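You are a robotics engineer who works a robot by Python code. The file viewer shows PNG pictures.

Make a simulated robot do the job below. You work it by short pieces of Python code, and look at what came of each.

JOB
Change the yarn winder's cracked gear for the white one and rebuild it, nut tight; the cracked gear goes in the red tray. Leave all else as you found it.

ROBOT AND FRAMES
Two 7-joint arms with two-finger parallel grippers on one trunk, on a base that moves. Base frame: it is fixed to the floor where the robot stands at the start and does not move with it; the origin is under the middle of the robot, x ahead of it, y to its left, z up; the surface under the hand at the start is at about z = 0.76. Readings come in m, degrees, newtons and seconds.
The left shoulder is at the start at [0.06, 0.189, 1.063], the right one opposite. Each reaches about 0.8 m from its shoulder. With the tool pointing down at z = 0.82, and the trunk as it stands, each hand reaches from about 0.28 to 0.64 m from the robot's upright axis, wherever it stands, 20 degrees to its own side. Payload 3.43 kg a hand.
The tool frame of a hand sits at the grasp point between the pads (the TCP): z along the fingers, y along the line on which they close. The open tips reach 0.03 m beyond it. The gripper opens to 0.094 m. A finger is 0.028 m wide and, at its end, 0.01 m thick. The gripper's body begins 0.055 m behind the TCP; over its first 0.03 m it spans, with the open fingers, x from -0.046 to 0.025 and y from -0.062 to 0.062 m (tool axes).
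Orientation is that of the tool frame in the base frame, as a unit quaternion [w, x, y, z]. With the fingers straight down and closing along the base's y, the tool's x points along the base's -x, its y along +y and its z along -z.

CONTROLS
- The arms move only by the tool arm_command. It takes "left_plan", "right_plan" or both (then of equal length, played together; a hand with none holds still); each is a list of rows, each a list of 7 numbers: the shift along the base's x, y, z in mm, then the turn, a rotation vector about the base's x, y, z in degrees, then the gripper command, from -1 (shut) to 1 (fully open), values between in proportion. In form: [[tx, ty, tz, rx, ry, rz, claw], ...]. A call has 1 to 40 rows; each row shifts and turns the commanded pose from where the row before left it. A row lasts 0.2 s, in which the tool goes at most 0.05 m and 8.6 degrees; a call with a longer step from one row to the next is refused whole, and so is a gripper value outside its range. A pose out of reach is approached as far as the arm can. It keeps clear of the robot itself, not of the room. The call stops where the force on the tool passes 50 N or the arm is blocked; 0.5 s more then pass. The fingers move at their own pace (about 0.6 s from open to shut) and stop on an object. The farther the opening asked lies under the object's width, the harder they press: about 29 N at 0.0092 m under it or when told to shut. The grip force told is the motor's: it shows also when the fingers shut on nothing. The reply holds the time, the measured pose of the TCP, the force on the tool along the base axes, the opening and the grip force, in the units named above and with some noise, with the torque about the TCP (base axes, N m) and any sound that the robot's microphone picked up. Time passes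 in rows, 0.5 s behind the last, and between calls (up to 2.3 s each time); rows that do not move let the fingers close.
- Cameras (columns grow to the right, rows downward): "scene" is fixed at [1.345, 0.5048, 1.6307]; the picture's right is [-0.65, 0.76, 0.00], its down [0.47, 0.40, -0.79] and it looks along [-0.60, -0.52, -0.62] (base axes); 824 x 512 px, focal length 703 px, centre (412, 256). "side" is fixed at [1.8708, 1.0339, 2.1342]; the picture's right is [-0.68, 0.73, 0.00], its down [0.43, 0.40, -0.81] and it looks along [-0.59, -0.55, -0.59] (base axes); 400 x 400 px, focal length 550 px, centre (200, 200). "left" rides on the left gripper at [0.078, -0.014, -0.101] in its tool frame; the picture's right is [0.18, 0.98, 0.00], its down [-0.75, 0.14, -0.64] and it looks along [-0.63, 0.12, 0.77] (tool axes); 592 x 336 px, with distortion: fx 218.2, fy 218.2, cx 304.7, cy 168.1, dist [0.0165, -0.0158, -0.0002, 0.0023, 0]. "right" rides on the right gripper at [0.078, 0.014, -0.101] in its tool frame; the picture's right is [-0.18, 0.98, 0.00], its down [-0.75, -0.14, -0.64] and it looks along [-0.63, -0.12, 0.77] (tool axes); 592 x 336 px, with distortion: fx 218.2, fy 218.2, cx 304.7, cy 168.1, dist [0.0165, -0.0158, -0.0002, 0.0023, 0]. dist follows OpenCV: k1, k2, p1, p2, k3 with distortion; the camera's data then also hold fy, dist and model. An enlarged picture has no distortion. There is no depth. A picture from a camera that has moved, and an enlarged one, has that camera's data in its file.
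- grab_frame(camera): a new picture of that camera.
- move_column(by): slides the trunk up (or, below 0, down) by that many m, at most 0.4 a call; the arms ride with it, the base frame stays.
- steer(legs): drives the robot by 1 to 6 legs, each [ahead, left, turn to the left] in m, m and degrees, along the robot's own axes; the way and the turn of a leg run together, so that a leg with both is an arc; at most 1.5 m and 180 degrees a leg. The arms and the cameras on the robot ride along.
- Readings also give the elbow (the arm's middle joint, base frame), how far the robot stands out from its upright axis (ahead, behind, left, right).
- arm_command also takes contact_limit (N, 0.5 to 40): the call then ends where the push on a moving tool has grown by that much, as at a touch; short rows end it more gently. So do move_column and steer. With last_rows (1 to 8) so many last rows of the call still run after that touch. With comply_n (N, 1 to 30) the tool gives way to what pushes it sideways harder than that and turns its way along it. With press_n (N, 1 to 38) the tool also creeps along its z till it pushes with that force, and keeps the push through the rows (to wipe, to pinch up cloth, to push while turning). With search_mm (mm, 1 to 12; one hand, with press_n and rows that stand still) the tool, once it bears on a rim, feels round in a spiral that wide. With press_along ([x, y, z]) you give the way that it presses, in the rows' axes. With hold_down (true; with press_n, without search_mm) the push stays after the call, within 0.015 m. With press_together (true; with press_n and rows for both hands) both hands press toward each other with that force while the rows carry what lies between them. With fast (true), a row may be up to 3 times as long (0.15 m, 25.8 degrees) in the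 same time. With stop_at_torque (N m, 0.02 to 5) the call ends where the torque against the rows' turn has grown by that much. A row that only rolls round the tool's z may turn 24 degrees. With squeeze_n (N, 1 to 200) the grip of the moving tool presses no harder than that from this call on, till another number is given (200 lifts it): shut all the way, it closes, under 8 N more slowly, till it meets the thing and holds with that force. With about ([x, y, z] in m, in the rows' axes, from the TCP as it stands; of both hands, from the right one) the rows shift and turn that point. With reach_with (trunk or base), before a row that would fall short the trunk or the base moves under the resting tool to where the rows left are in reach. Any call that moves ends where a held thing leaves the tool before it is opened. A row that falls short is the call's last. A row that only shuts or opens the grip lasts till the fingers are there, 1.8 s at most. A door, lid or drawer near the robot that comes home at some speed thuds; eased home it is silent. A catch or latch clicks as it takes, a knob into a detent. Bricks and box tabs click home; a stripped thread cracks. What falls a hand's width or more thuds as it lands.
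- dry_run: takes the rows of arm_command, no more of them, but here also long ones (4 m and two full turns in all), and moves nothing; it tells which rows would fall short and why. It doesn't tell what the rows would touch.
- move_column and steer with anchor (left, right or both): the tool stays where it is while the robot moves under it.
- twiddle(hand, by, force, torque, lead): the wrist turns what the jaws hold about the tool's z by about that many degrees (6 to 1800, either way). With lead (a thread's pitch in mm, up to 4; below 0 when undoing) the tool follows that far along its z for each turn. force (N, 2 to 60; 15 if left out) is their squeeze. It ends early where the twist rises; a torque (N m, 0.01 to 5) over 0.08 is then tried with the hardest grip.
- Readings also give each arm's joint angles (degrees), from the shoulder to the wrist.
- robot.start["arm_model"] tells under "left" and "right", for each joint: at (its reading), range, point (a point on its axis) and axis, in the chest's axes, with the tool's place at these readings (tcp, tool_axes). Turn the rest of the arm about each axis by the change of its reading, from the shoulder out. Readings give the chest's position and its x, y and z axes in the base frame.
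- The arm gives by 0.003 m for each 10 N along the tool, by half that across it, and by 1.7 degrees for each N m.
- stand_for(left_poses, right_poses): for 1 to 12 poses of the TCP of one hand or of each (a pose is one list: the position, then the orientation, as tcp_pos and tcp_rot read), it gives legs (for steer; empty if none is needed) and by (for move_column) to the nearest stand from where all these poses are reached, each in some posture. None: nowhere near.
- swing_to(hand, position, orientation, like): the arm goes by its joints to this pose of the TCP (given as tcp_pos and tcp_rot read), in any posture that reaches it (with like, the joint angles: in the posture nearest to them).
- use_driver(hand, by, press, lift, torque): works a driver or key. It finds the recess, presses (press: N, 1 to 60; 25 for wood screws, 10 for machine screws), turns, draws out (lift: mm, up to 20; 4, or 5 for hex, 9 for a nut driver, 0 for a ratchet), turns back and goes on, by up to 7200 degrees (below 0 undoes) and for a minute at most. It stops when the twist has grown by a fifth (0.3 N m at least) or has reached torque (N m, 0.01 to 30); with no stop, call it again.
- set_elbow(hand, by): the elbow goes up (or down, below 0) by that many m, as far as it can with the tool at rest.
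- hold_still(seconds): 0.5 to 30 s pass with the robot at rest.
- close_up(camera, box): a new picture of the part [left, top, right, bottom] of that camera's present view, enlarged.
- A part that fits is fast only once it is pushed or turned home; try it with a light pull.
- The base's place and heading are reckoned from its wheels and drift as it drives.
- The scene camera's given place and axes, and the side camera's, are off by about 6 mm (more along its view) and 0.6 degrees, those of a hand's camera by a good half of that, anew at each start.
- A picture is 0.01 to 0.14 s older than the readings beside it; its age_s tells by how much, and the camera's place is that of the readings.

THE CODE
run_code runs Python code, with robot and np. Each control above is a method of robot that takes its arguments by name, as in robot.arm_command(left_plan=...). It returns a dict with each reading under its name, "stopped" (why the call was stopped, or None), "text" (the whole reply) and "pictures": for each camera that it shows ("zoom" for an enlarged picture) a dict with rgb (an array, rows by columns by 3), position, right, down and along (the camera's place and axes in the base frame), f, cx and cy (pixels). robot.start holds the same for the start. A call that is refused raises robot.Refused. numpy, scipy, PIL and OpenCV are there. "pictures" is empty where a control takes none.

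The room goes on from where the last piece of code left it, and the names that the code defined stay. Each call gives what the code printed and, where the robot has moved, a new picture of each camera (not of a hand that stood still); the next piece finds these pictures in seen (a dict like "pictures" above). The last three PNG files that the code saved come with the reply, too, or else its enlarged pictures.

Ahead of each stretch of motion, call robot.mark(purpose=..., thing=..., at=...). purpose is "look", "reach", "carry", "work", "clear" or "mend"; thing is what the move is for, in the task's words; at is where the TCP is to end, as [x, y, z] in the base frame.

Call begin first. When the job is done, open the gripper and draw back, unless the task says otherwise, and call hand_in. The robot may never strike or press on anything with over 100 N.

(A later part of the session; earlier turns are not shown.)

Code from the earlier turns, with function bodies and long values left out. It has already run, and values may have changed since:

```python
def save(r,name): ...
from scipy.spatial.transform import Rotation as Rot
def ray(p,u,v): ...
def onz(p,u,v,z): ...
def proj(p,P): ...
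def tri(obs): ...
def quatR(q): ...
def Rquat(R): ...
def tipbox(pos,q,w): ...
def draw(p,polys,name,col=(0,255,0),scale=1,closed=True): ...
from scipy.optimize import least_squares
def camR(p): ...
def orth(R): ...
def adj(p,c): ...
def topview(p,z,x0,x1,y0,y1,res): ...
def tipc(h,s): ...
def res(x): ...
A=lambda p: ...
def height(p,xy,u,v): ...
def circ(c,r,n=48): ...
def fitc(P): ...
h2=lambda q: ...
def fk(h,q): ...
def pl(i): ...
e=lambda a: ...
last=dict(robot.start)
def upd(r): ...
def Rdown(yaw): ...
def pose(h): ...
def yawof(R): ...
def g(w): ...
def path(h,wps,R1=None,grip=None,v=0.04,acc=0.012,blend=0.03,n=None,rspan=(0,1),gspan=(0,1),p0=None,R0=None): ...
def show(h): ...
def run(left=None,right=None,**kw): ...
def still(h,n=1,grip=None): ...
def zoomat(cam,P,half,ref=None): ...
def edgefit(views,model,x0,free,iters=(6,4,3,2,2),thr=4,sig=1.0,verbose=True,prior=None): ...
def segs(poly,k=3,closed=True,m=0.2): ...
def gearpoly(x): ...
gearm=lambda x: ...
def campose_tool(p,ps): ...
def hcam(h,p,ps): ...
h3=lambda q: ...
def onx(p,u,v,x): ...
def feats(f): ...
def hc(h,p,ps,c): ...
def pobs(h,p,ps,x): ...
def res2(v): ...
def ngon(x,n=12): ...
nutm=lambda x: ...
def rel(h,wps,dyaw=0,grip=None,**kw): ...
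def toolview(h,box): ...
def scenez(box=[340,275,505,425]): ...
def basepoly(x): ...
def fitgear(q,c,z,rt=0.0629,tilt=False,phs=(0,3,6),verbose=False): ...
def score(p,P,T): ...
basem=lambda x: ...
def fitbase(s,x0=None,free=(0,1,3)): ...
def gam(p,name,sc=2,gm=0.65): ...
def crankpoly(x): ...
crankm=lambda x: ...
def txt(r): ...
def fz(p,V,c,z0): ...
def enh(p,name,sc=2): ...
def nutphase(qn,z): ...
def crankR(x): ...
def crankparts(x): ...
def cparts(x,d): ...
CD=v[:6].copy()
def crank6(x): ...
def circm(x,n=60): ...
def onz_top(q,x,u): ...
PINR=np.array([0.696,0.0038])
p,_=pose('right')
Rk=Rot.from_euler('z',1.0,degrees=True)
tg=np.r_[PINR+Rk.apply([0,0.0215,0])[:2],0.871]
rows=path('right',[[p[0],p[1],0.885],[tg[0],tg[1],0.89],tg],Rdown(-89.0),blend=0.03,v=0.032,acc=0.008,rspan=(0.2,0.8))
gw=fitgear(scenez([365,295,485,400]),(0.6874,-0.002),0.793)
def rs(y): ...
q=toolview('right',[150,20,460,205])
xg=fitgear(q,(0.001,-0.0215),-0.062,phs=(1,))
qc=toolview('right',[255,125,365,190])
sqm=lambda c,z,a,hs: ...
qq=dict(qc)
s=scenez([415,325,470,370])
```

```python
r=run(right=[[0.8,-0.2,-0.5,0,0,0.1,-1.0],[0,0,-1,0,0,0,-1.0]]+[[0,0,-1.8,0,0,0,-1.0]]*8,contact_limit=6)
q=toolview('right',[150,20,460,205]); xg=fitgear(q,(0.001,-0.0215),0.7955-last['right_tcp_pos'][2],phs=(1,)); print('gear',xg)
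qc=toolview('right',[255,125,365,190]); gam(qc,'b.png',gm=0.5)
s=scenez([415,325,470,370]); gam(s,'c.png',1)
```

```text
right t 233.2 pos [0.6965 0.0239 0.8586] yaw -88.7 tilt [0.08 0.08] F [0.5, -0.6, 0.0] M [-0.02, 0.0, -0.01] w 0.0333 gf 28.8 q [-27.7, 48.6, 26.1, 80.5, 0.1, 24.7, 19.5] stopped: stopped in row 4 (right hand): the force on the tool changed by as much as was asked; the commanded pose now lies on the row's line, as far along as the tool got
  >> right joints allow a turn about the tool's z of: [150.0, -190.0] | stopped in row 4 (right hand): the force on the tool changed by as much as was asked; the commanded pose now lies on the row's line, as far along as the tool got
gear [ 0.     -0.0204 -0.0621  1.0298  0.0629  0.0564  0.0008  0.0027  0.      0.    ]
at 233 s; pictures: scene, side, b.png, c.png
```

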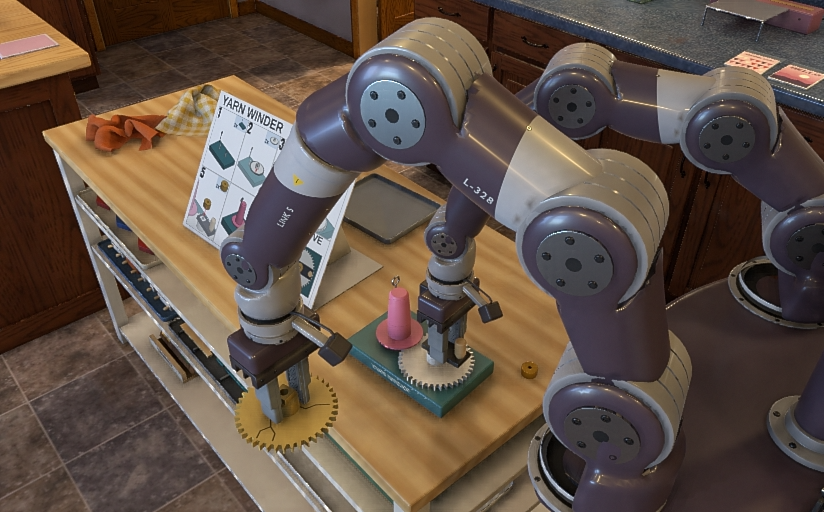

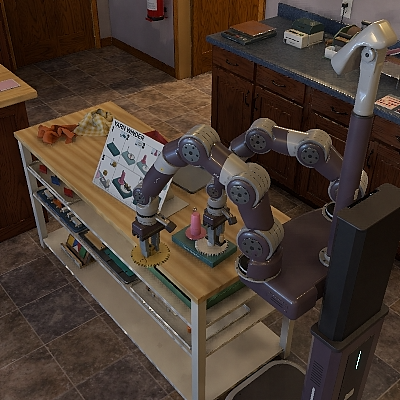

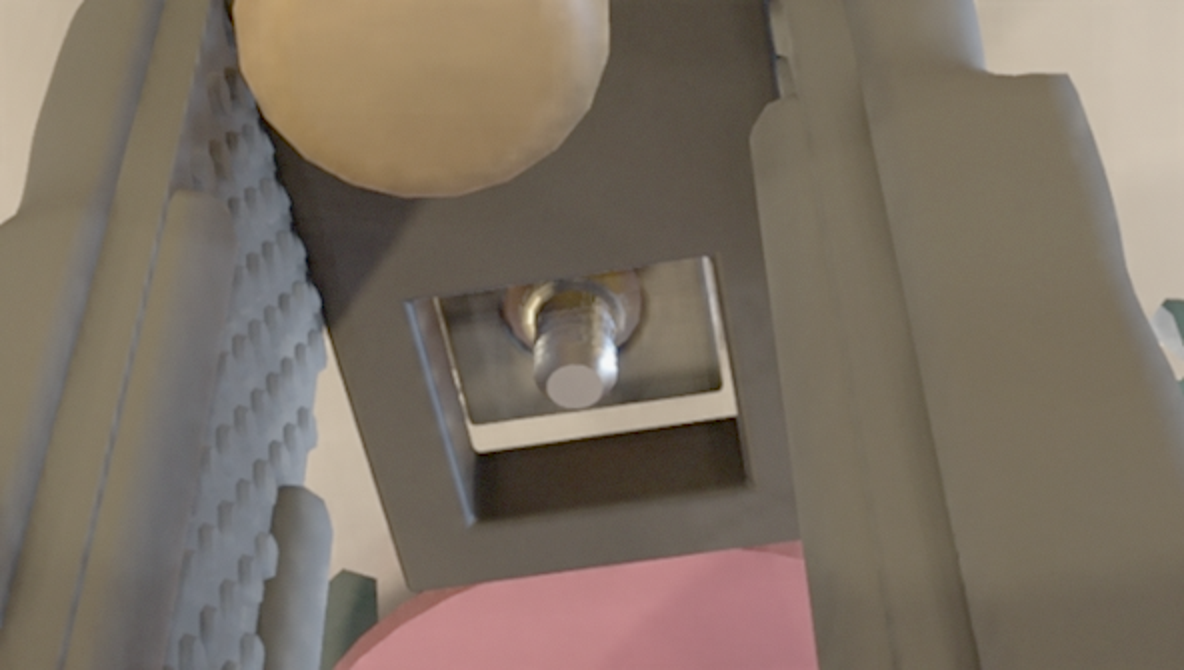

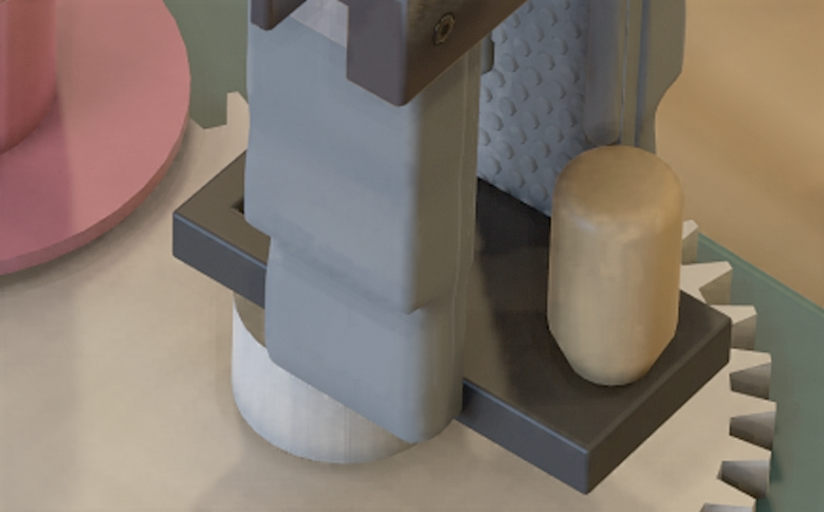

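```python
r=run(right=[[-0.4,1.7,0.8,0,0,0,-1.0]])
q=toolview('right',[150,20,460,205]); xg=fitgear(q,(0.001,-0.0215),0.7955-last['right_tcp_pos'][2],phs=(1,)); print('gear',xg)
d=xg[:2]-[0.0005,-0.0220]; print('left to go',d)
qc=toolview('right',[255,125,365,190]); gam(qc,'a.png',gm=0.5)
if np.abs(d).max()<0.00055:
    r=run(right=[[0,0,-1.5,0,0,0,-1.0]]*9,contact_limit=6)
    q=toolview('right',[150,20,460,205]); xg=fitgear(q,(0.001,-0.0215),0.7955-last['right_tcp_pos'][2],phs=(1,)); print('gear',xg)
    qc=toolview('right',[255,125,365,190]); gam(qc,'b.png',gm=0.5)
    s=scenez([415,325,470,370]); gam(s,'c.png',1)
```

```text
right t 233.6 pos [0.6959 0.0272 0.8578] yaw -88.7 tilt [0.08 0.08] F [0.5, 0.6, -0.5] M [0.0, 0.03, -0.03] w 0.0333 gf 28.7 q [-27.7, 48.3, 26.4, 81.0, 0.2, 24.3, 19.5] stopped: None
  >> right joints allow a turn about the tool's z of: [150.0, -190.0]
gear [ 0.0005 -0.0229 -0.0621  1.0385  0.0629  0.0564  0.0008  0.0027  0.      0.    ]
left to go [ 0.     -0.0009]
at 234 s; pictures: scene, side, a.png
```

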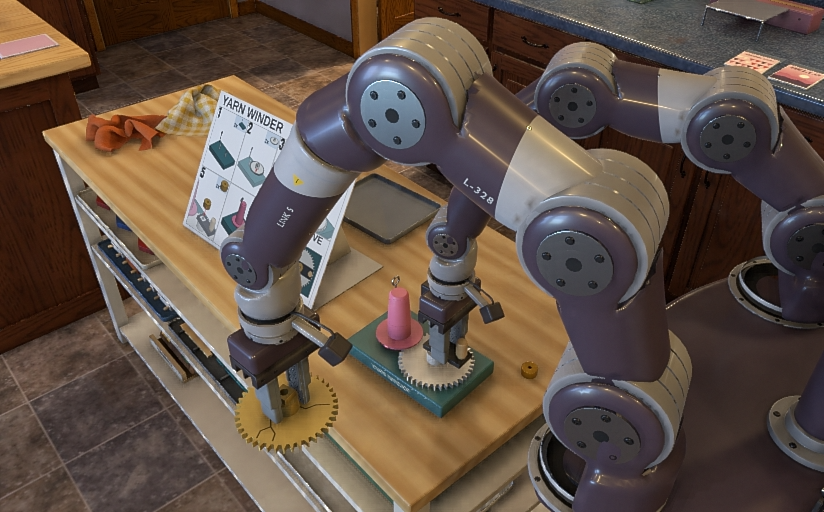

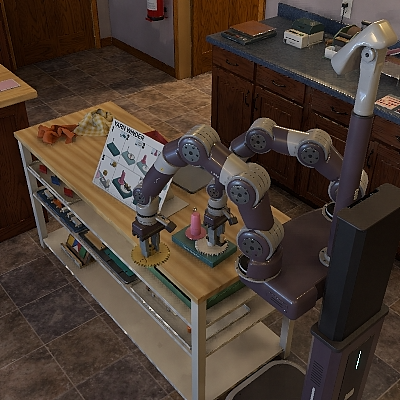

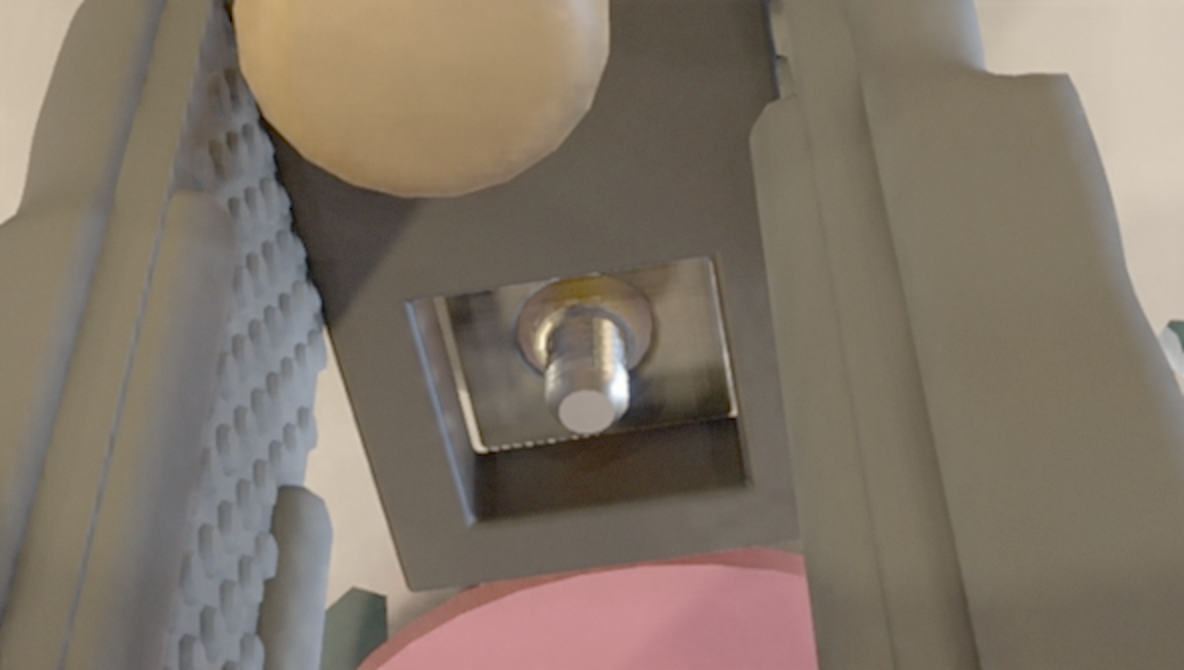

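```python
r=run(right=[[0,-0.6,0,0,0,0,-1.0]]+[[0,0,-1.5,0,0,0,-1.0]]*9,contact_limit=6)
q=toolview('right',[150,20,460,205]); xg=fitgear(q,(0.001,-0.0215),0.7955-last['right_tcp_pos'][2],phs=(1,)); print('gear',xg)
qc=toolview('right',[255,125,365,190]); gam(qc,'b.png',gm=0.5)
s=scenez([415,325,470,370]); gam(s,'c.png',1)
```

```text
right t 235.1 pos [0.6952 0.0257 0.8576] yaw -88.7 tilt [-0.    0.16] F [0.6, 0.5, -0.7] M [-0.02, 0.0, 0.0] w 0.0333 gf 29.0 q [-27.7, 48.5, 26.3, 80.8, 0.2, 24.5, 19.4] stopped: stopped in row 5 (right hand): the force on the tool changed by as much as was asked; the commanded pose now lies on the row's line, as far along as the tool got
  >> right joints allow a turn about the tool's z of: [150.0, -190.0] | stopped in row 5 (right hand): the force on the tool changed by as much as was asked; the commanded pose now lies on the row's line, as far along as the tool got
gear [ 0.0003 -0.0218 -0.0617  1.0952  0.0629  0.0564  0.0008  0.0027  0.      0.    ]
at 235 s; pictures: scene, side, b.png, c.png
```

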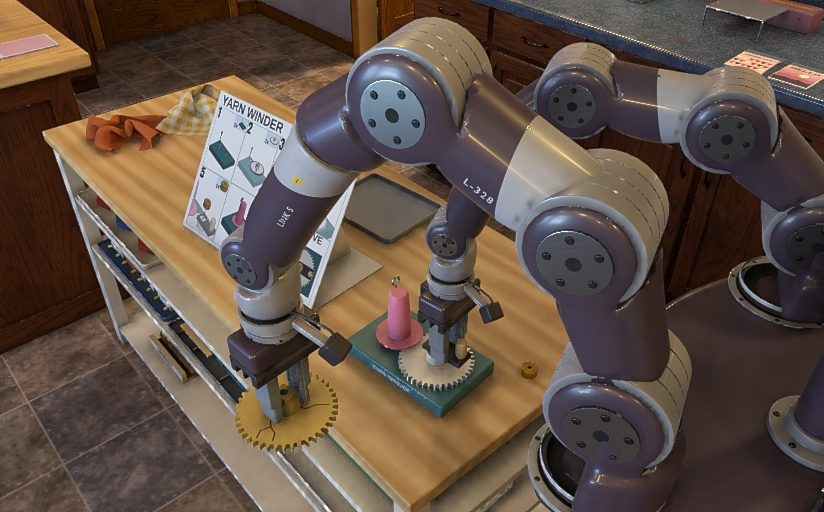

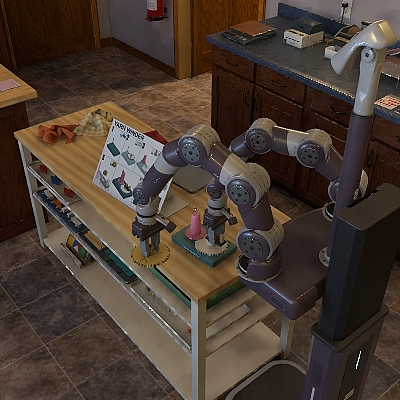

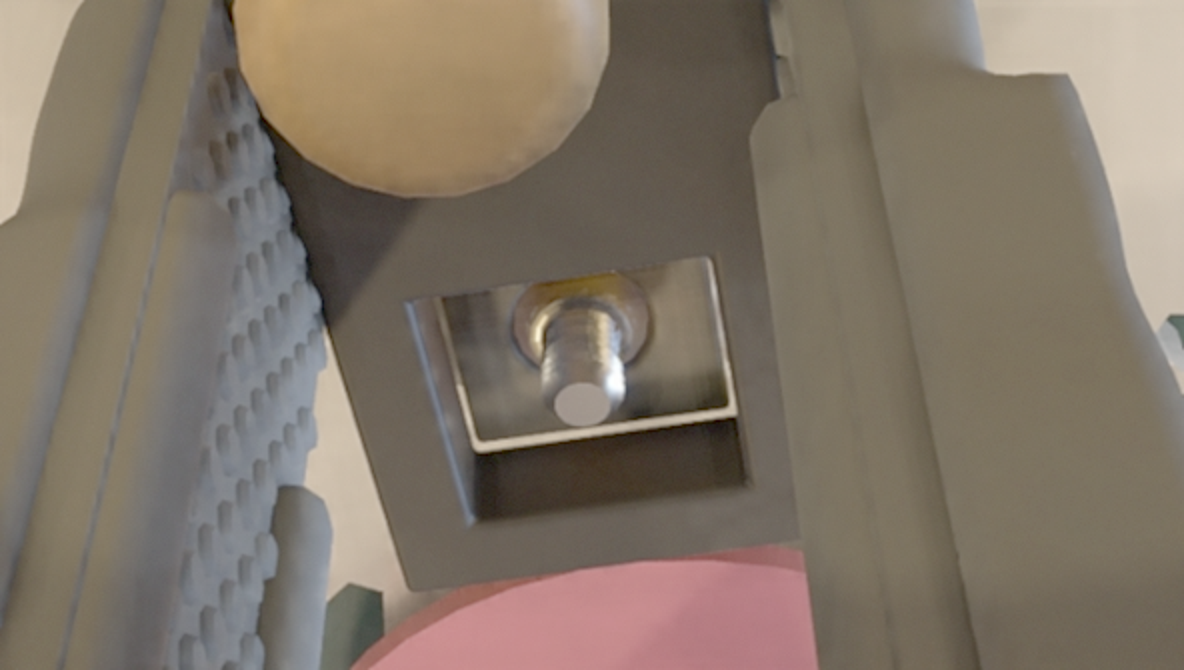

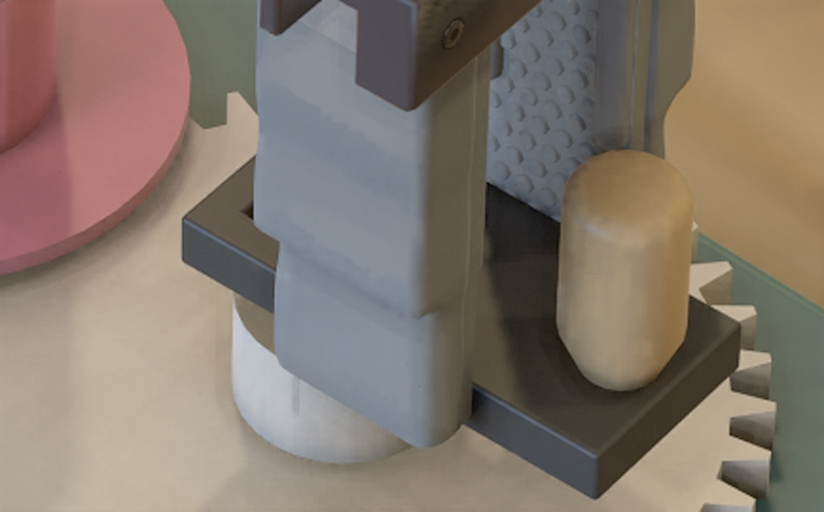

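```python
rows=[[0,0,0,0,0,0,-1.0]]+[[-0.05,0.16,0,0,0,0,-1.0]]*5+still('right',8)
r=run(right=rows,press_n=2.5)
q=toolview('right',[150,20,460,205]); xg=fitgear(q,(0.001,-0.0215),0.7955-last['right_tcp_pos'][2],phs=(1,)); print('gear',xg)
qc=toolview('right',[255,125,365,190]); gam(qc,'b.png',gm=0.5)
s=scenez([415,325,470,370]); gam(s,'c.png',1)
```

```text
right t 238.1 pos [0.6955 0.0258 0.8481] yaw -88.8 tilt [0. 0.] F [-1.0, -0.9, 2.2] M [-0.11, 0.03, -0.03] w 0.0333 gf 28.7 q [-27.7, 49.6, 26.7, 80.2, -0.2, 23.3, 19.9] stopped: None
  >> right joints allow a turn about the tool's z of: [150.0, -190.0]
gear [ 0.0008 -0.0221 -0.0529  1.4587  0.0629  0.0564  0.0008  0.0027  0.      0.    ]
at 238 s; pictures: scene, right, side, b.png, c.png
```

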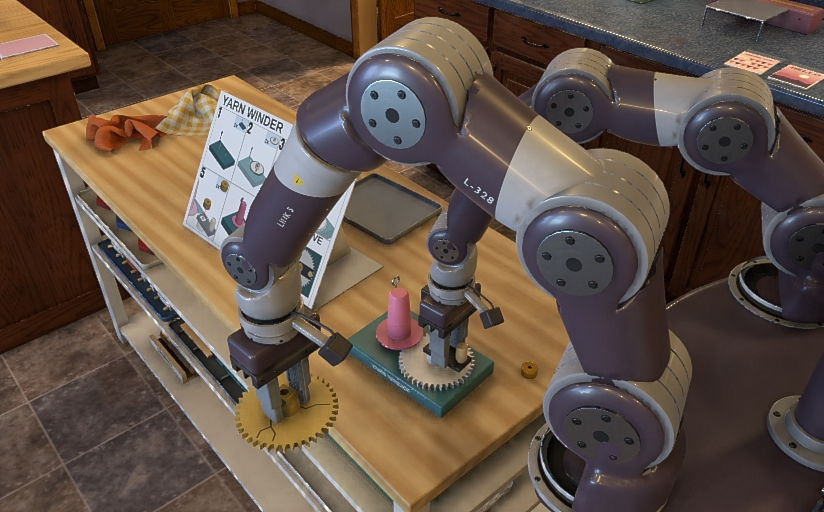

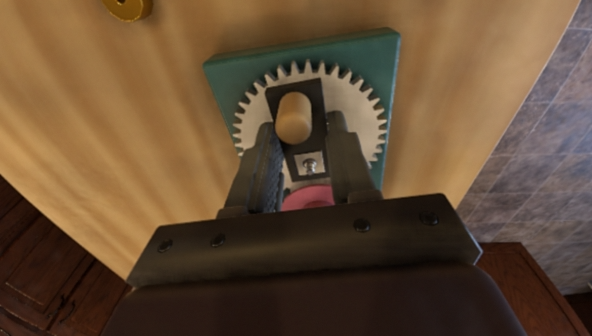

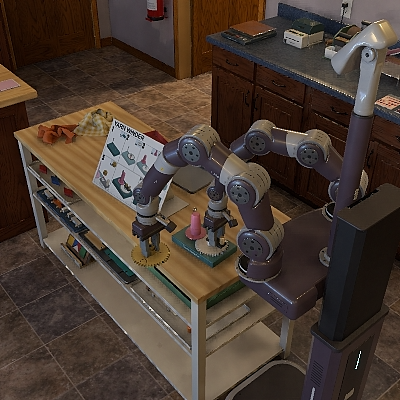

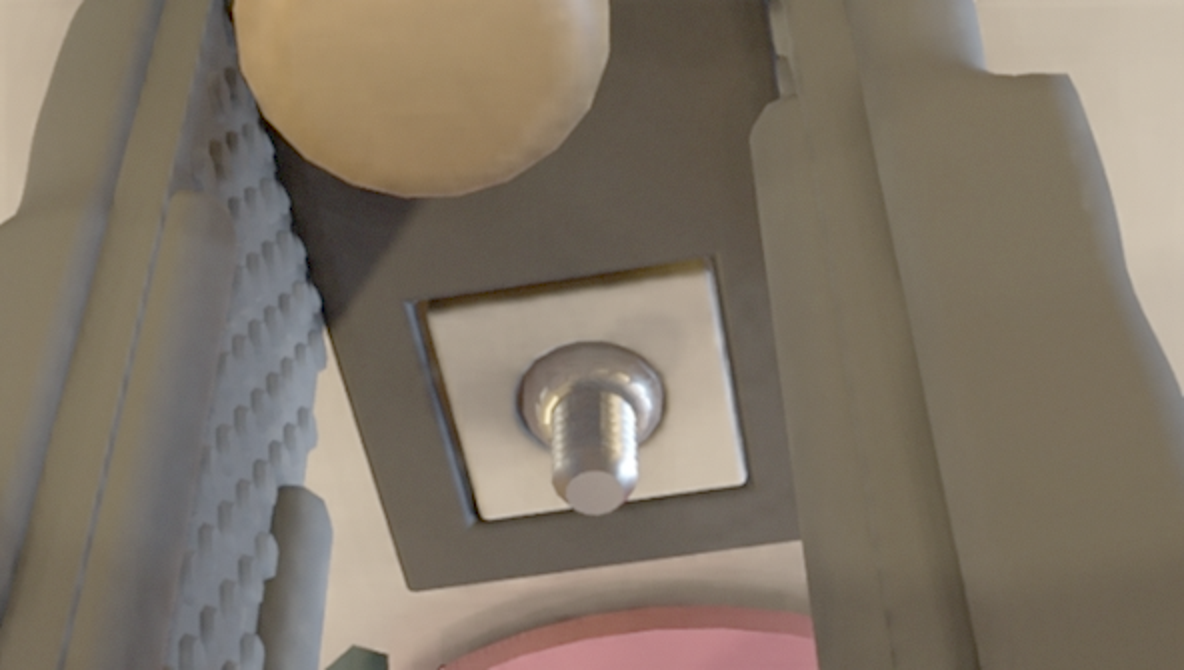

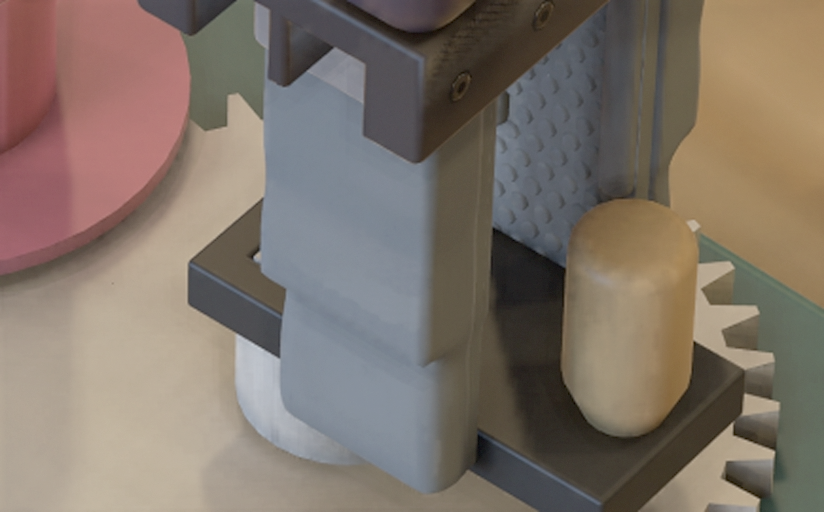

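```python
p,_=pose('right'); NG=np.array([0.590,0.1185])
robot.mark(purpose='clear',thing='crank',at=[p[0],p[1],0.90])
r=run(right=still('right',1,g(0.05)))
rows=path('right',[[p[0],p[1],0.915],[*NG,0.895],[*NG,0.7945]],Rdown(-75.5),g(0.046),blend=0.03,v=0.032,acc=0.008,rspan=(0.3,0.8),gspan=(0.4,0.7))
print(len(rows),robot.dry_run(right_plan=rows)['text'])
robot.mark(purpose='reach',thing='nut',at=[*NG,0.7945])
r=run(right=rows)
qn=toolview('right',[255,105,355,170]); xn=nutphase(qn,-0.022); print(xn)
xn=edgefit([(qn,None)],nutm,np.r_[xn[:4],0.0141],[0,1,2,3],iters=(3,2,2)); print(xn)
qq=dict(qn); qq['rgb']=(np.clip((qn['rgb']/255.)**0.55,0,1)*255).astype(np.uint8); draw(qq,[ngon(xn)],'a.png',scale=2)
s=scenez([400,305,485,380]); gam(s,'b.png',1)
```

```text
right t 238.7 pos [0.6951 0.0276 0.8473] yaw -88.9 tilt [0.24 0.25] F [-0.7, 0.4, 0.3] M [0.02, -0.01, 0.01] w 0.0502 gf 0.0 q [-27.4, 49.8, 26.6, 80.1, 0.9, 23.5, 18.6] stopped: None
  >> right joints allow a turn about the tool's z of: [150.0, -190.0]
12 every row is in reach
right t 241.3 pos [0.5906 0.1189 0.7957] yaw -75.8 tilt [-0.23 -0.11] F [-0.5, 0.4, 0.7] M [-0.04, 0.0, -0.01] w 0.0462 gf 0.1 q [-15.5, 42.0, 46.0, 90.6, -7.3, 1.3, 1.7] stopped: None
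  >> right joints allow a turn about the tool's z of: [340.0, -330.0]
[ 0.0004  0.002  -0.022  14.6023  0.014 ]
n [28] of 48 med res 0.19
[ 0.0004  0.0012 -0.0233 14.3227  0.0141]
at 241 s; pictures: scene, right, side, a.png, b.png
```

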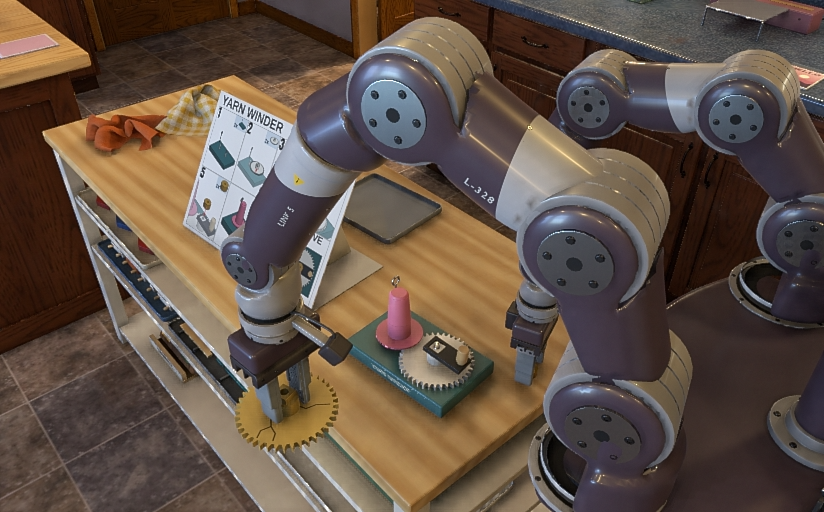

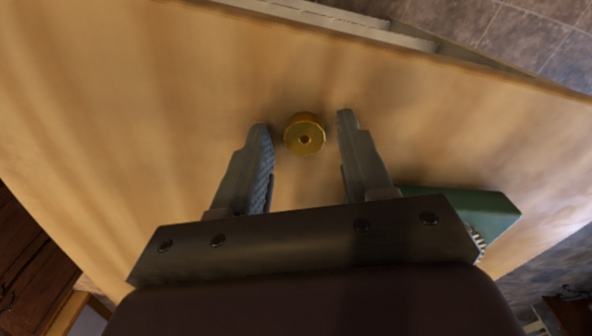

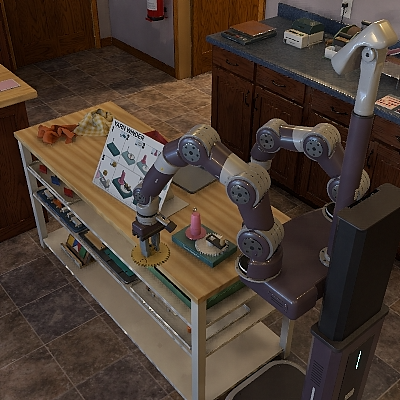

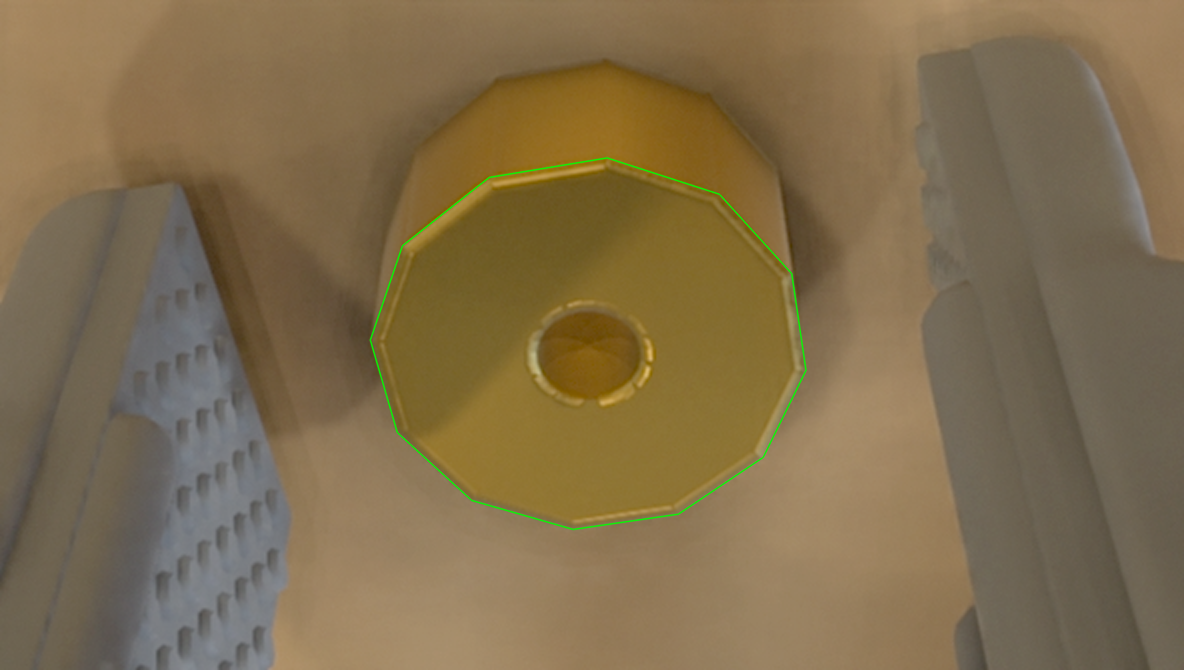

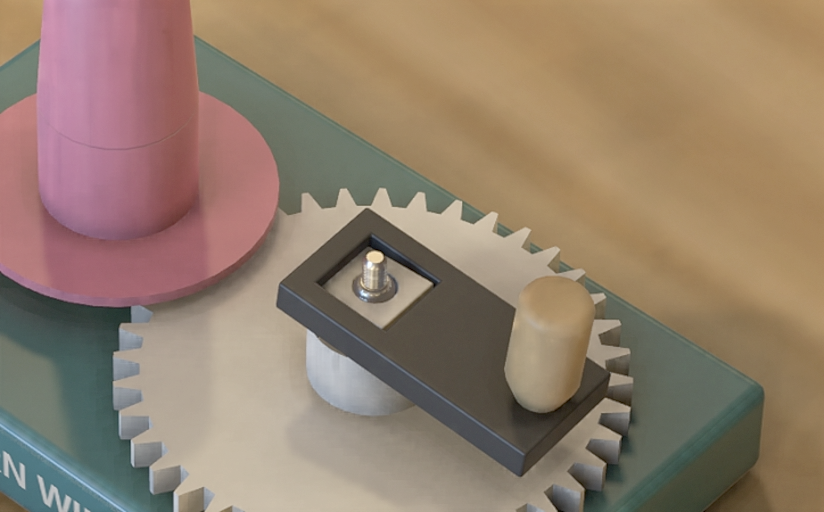

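```python
robot.mark(purpose='carry',thing='nut',at=[0.696,0.004,0.8625])
r=run(right=[[0.4,1.1,-2.2,0,0,0,g(0.034)],[0,0,0,0,0,0,-1.0]]); p,_=pose('right')
tg=np.r_[PINR,0.875]
rows=path('right',[[p[0],p[1],0.905],[tg[0],tg[1],0.915],tg],Rdown(-45),blend=0.03,v=0.032,acc=0.008,rspan=(0.1,0.85))
print(len(rows),robot.dry_run(right_plan=rows)['text'])
r=run(right=rows)
def nutcheck(z0):
    q=toolview('right',[150,10,460,205]); xg=fitgear(q,(0,0),0.7955-last['right_tcp_pos'][2],phs=(1.2,),tilt=True); print('gear',xg)
    qn=toolview('right',[255,105,355,170]); xn=nutphase(qn,z0)
    xn=edgefit([(qn,None)],nutm,np.r_[xn[:4],0.0141],[0,1,2,3],iters=(3,2,2)); print('nut',xn,'over gear',xn[2]-xg[2])
    qq=dict(qn); qq['rgb']=(np.clip((qn['rgb']/255.)**0.55,0,1)*255).astype(np.uint8); draw(qq,[ngon(xn)],'a.png',scale=2); draw(q,[gearpoly(xg)],'c.png',scale=2)
    return xg,xn,qn
xg,xn,qn=nutcheck(-0.021)
s=scenez([410,315,475,372]); gam(s,'b.png',2)
```

```text
right t 242.0 pos [0.5914 0.1198 0.7944] yaw -75.8 tilt [-0.23 -0.11] F [-1.3, 0.3, 2.5] M [0.01, -0.01, 0.01] w 0.0261 gf 28.8 q [-15.6, 41.8, 46.8, 89.9, -7.6, 1.4, 2.1] stopped: None
  >> right joints allow a turn about the tool's z of: [340.0, -330.0]
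12 every row is in reach
right t 244.9 pos [0.6951 0.0033 0.8732] yaw -44.7 tilt [0.19 0.17] F [-0.3, -0.1, -0.8] M [-0.01, -0.01, 0.02] w 0.0261 gf 28.8 q [-26.5, 48.0, 26.9, 74.8, 0.5, 30.2, -26.0] stopped: None
  >> right joints allow a turn about the tool's z of: [190.0, -140.0]
gear [ 0.0003  0.0019 -0.0775  1.4079  0.0629  0.0564  0.0008  0.0027 -0.1069  0.0869]
n [29] of 48 med res 0.28
nut [ 0.0002 -0.0002 -0.0224 16.0394  0.0141] over gear 0.05510840129536246
at 245 s; pictures: scene, right, side, a.png, c.png, b.png
```

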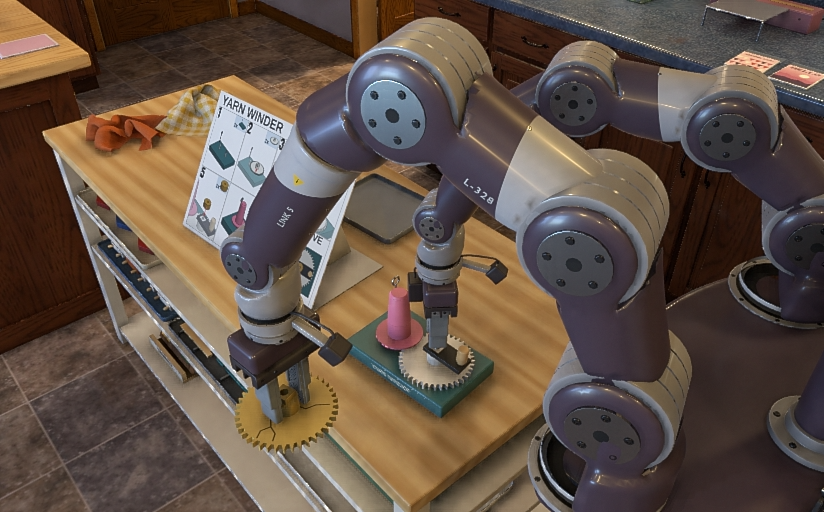

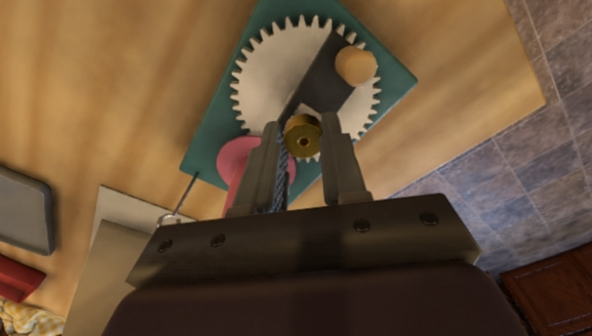

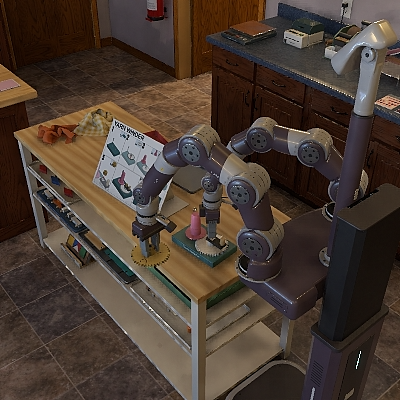

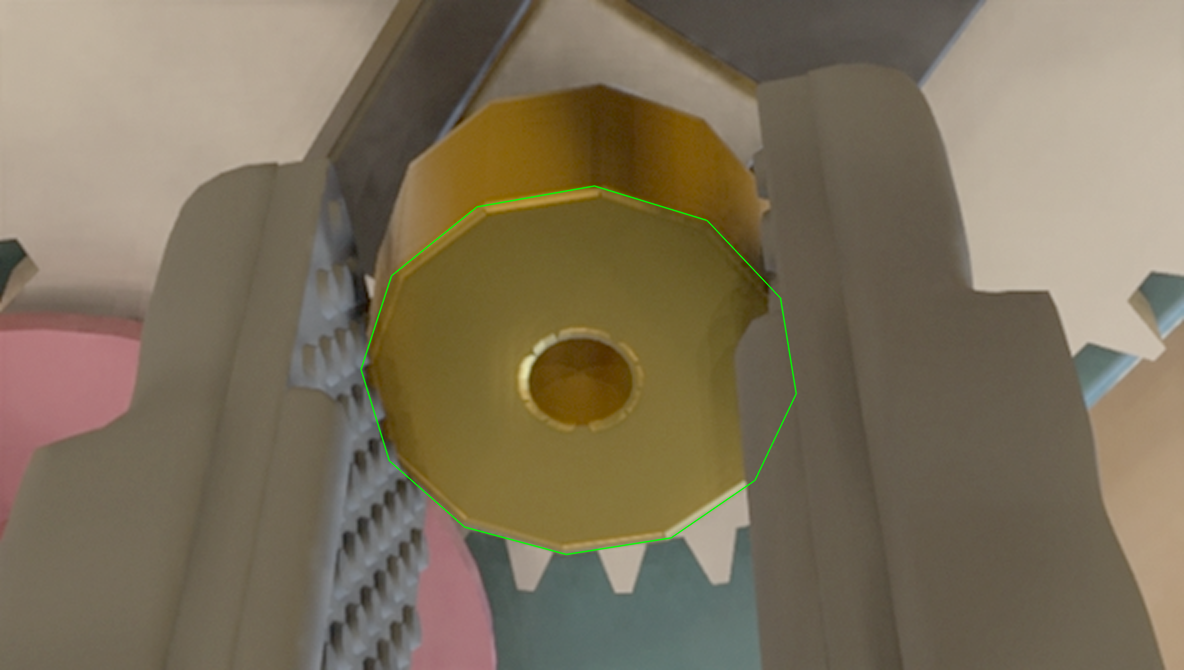

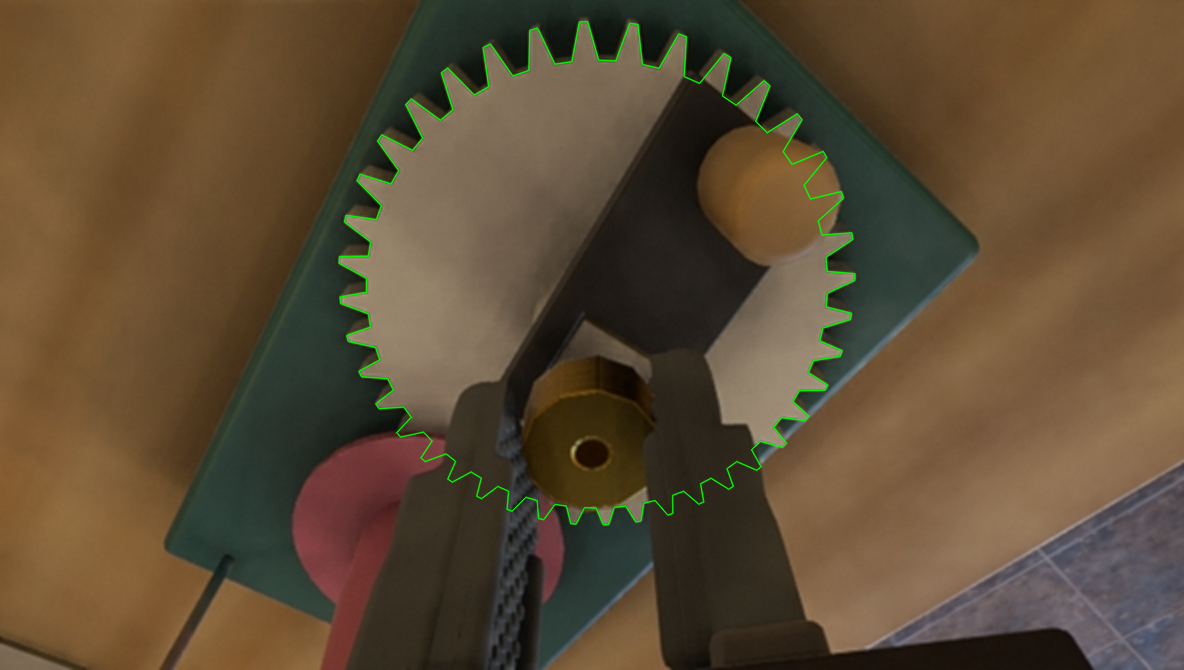

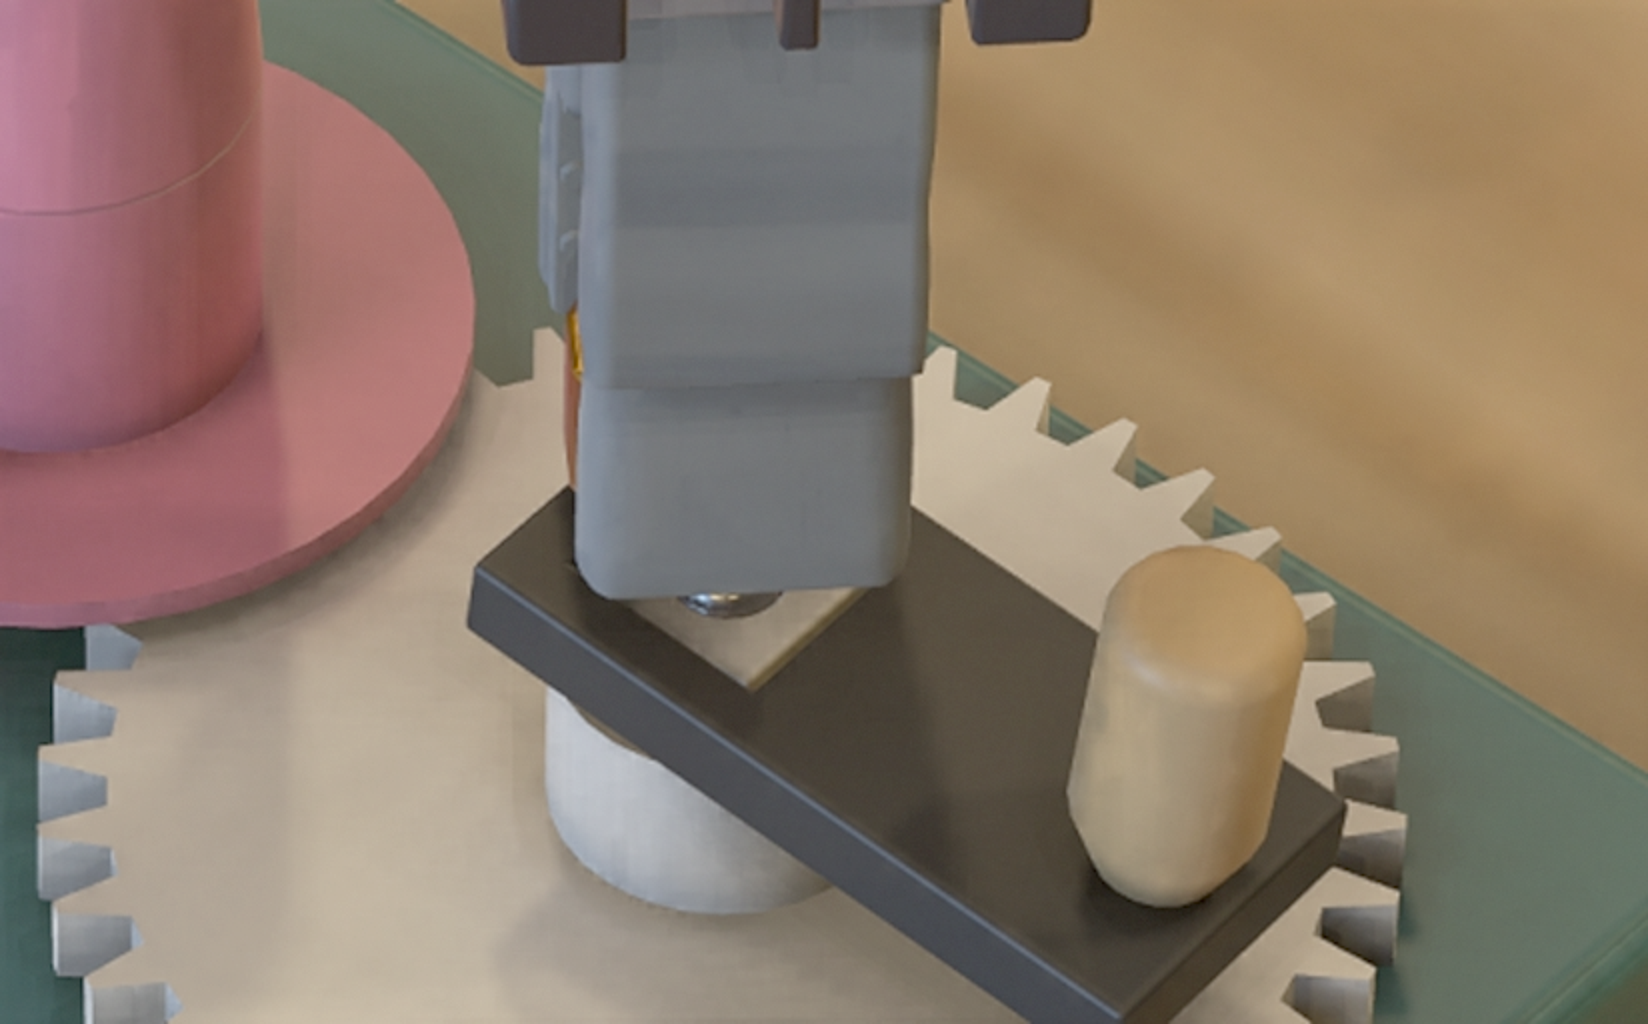

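```python
r=run(right=[[0.1,1.8,-1.5,0,0,0,-1.0]])
xg,xn,qn=nutcheck(-0.0224); d=xg[:2]-xn[:2]; print('left to go',d)
if np.linalg.norm(d)<0.0012:
    r=run(right=[[float(d[0]*700),float(d[1]*700),-1,0,0,0,-1.0]]+[[0,0,-1.5,0,0,0,-1.0]]*8,contact_limit=4)
    xg,xn,qn=nutcheck(-0.0224)
s=scenez([410,315,475,372]); gam(s,'b.png',1)
```

```text
right t 245.3 pos [0.6953 0.0048 0.8726] yaw -44.7 tilt [0.09 0.21] F [-0.3, -0.3, -0.5] M [-0.02, 0.0, -0.03] w 0.0261 gf 29.3 q [-26.6, 47.9, 27.2, 75.2, 0.4, 29.7, -25.9] stopped: None
  >> right joints allow a turn about the tool's z of: [190.0, -140.0]
gear [ 0.0005  0.0002 -0.0763  1.4425  0.0629  0.0564  0.0008  0.0027 -0.0271  0.1669]
n [29] of 48 med res 0.27
nut [ 0.0002 -0.0001 -0.0225 14.772   0.0141] over gear 0.05386628101117144
left to go [0.0002 0.0003]
right t 247.3 pos [0.6947 0.0041 0.8644] yaw -44.7 tilt [0.09 0.21] F [-1.1, 1.2, -0.4] M [-0.02, 0.01, 0.03] w 0.0254 gf 29.3 q [-26.6, 49.1, 27.4, 74.4, 0.4, 29.1, -25.9] stopped: stopped in row 7 (right hand): the force on the tool changed by as much as was asked; the commanded pose now lies on the row's line, as far along as the tool got
  >> right joints allow a turn about the tool's z of: [190.0, -140.0] | stopped in row 7 (right hand): the force on the tool changed by as much as was asked; the commanded pose now lies on the row's line, as far along as the tool got
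gear [ 0.0004 -0.     -0.0683  1.5221  0.0629  0.0564  0.0008  0.0027  0.0193  0.1374]
n [35] of 48 med res 0.25
nut [ 0.0007 -0.0006 -0.0226  6.1568  0.0141] over gear 0.04562919978495311
at 247 s; pictures: scene, right, side, a.png, c.png, b.png
```

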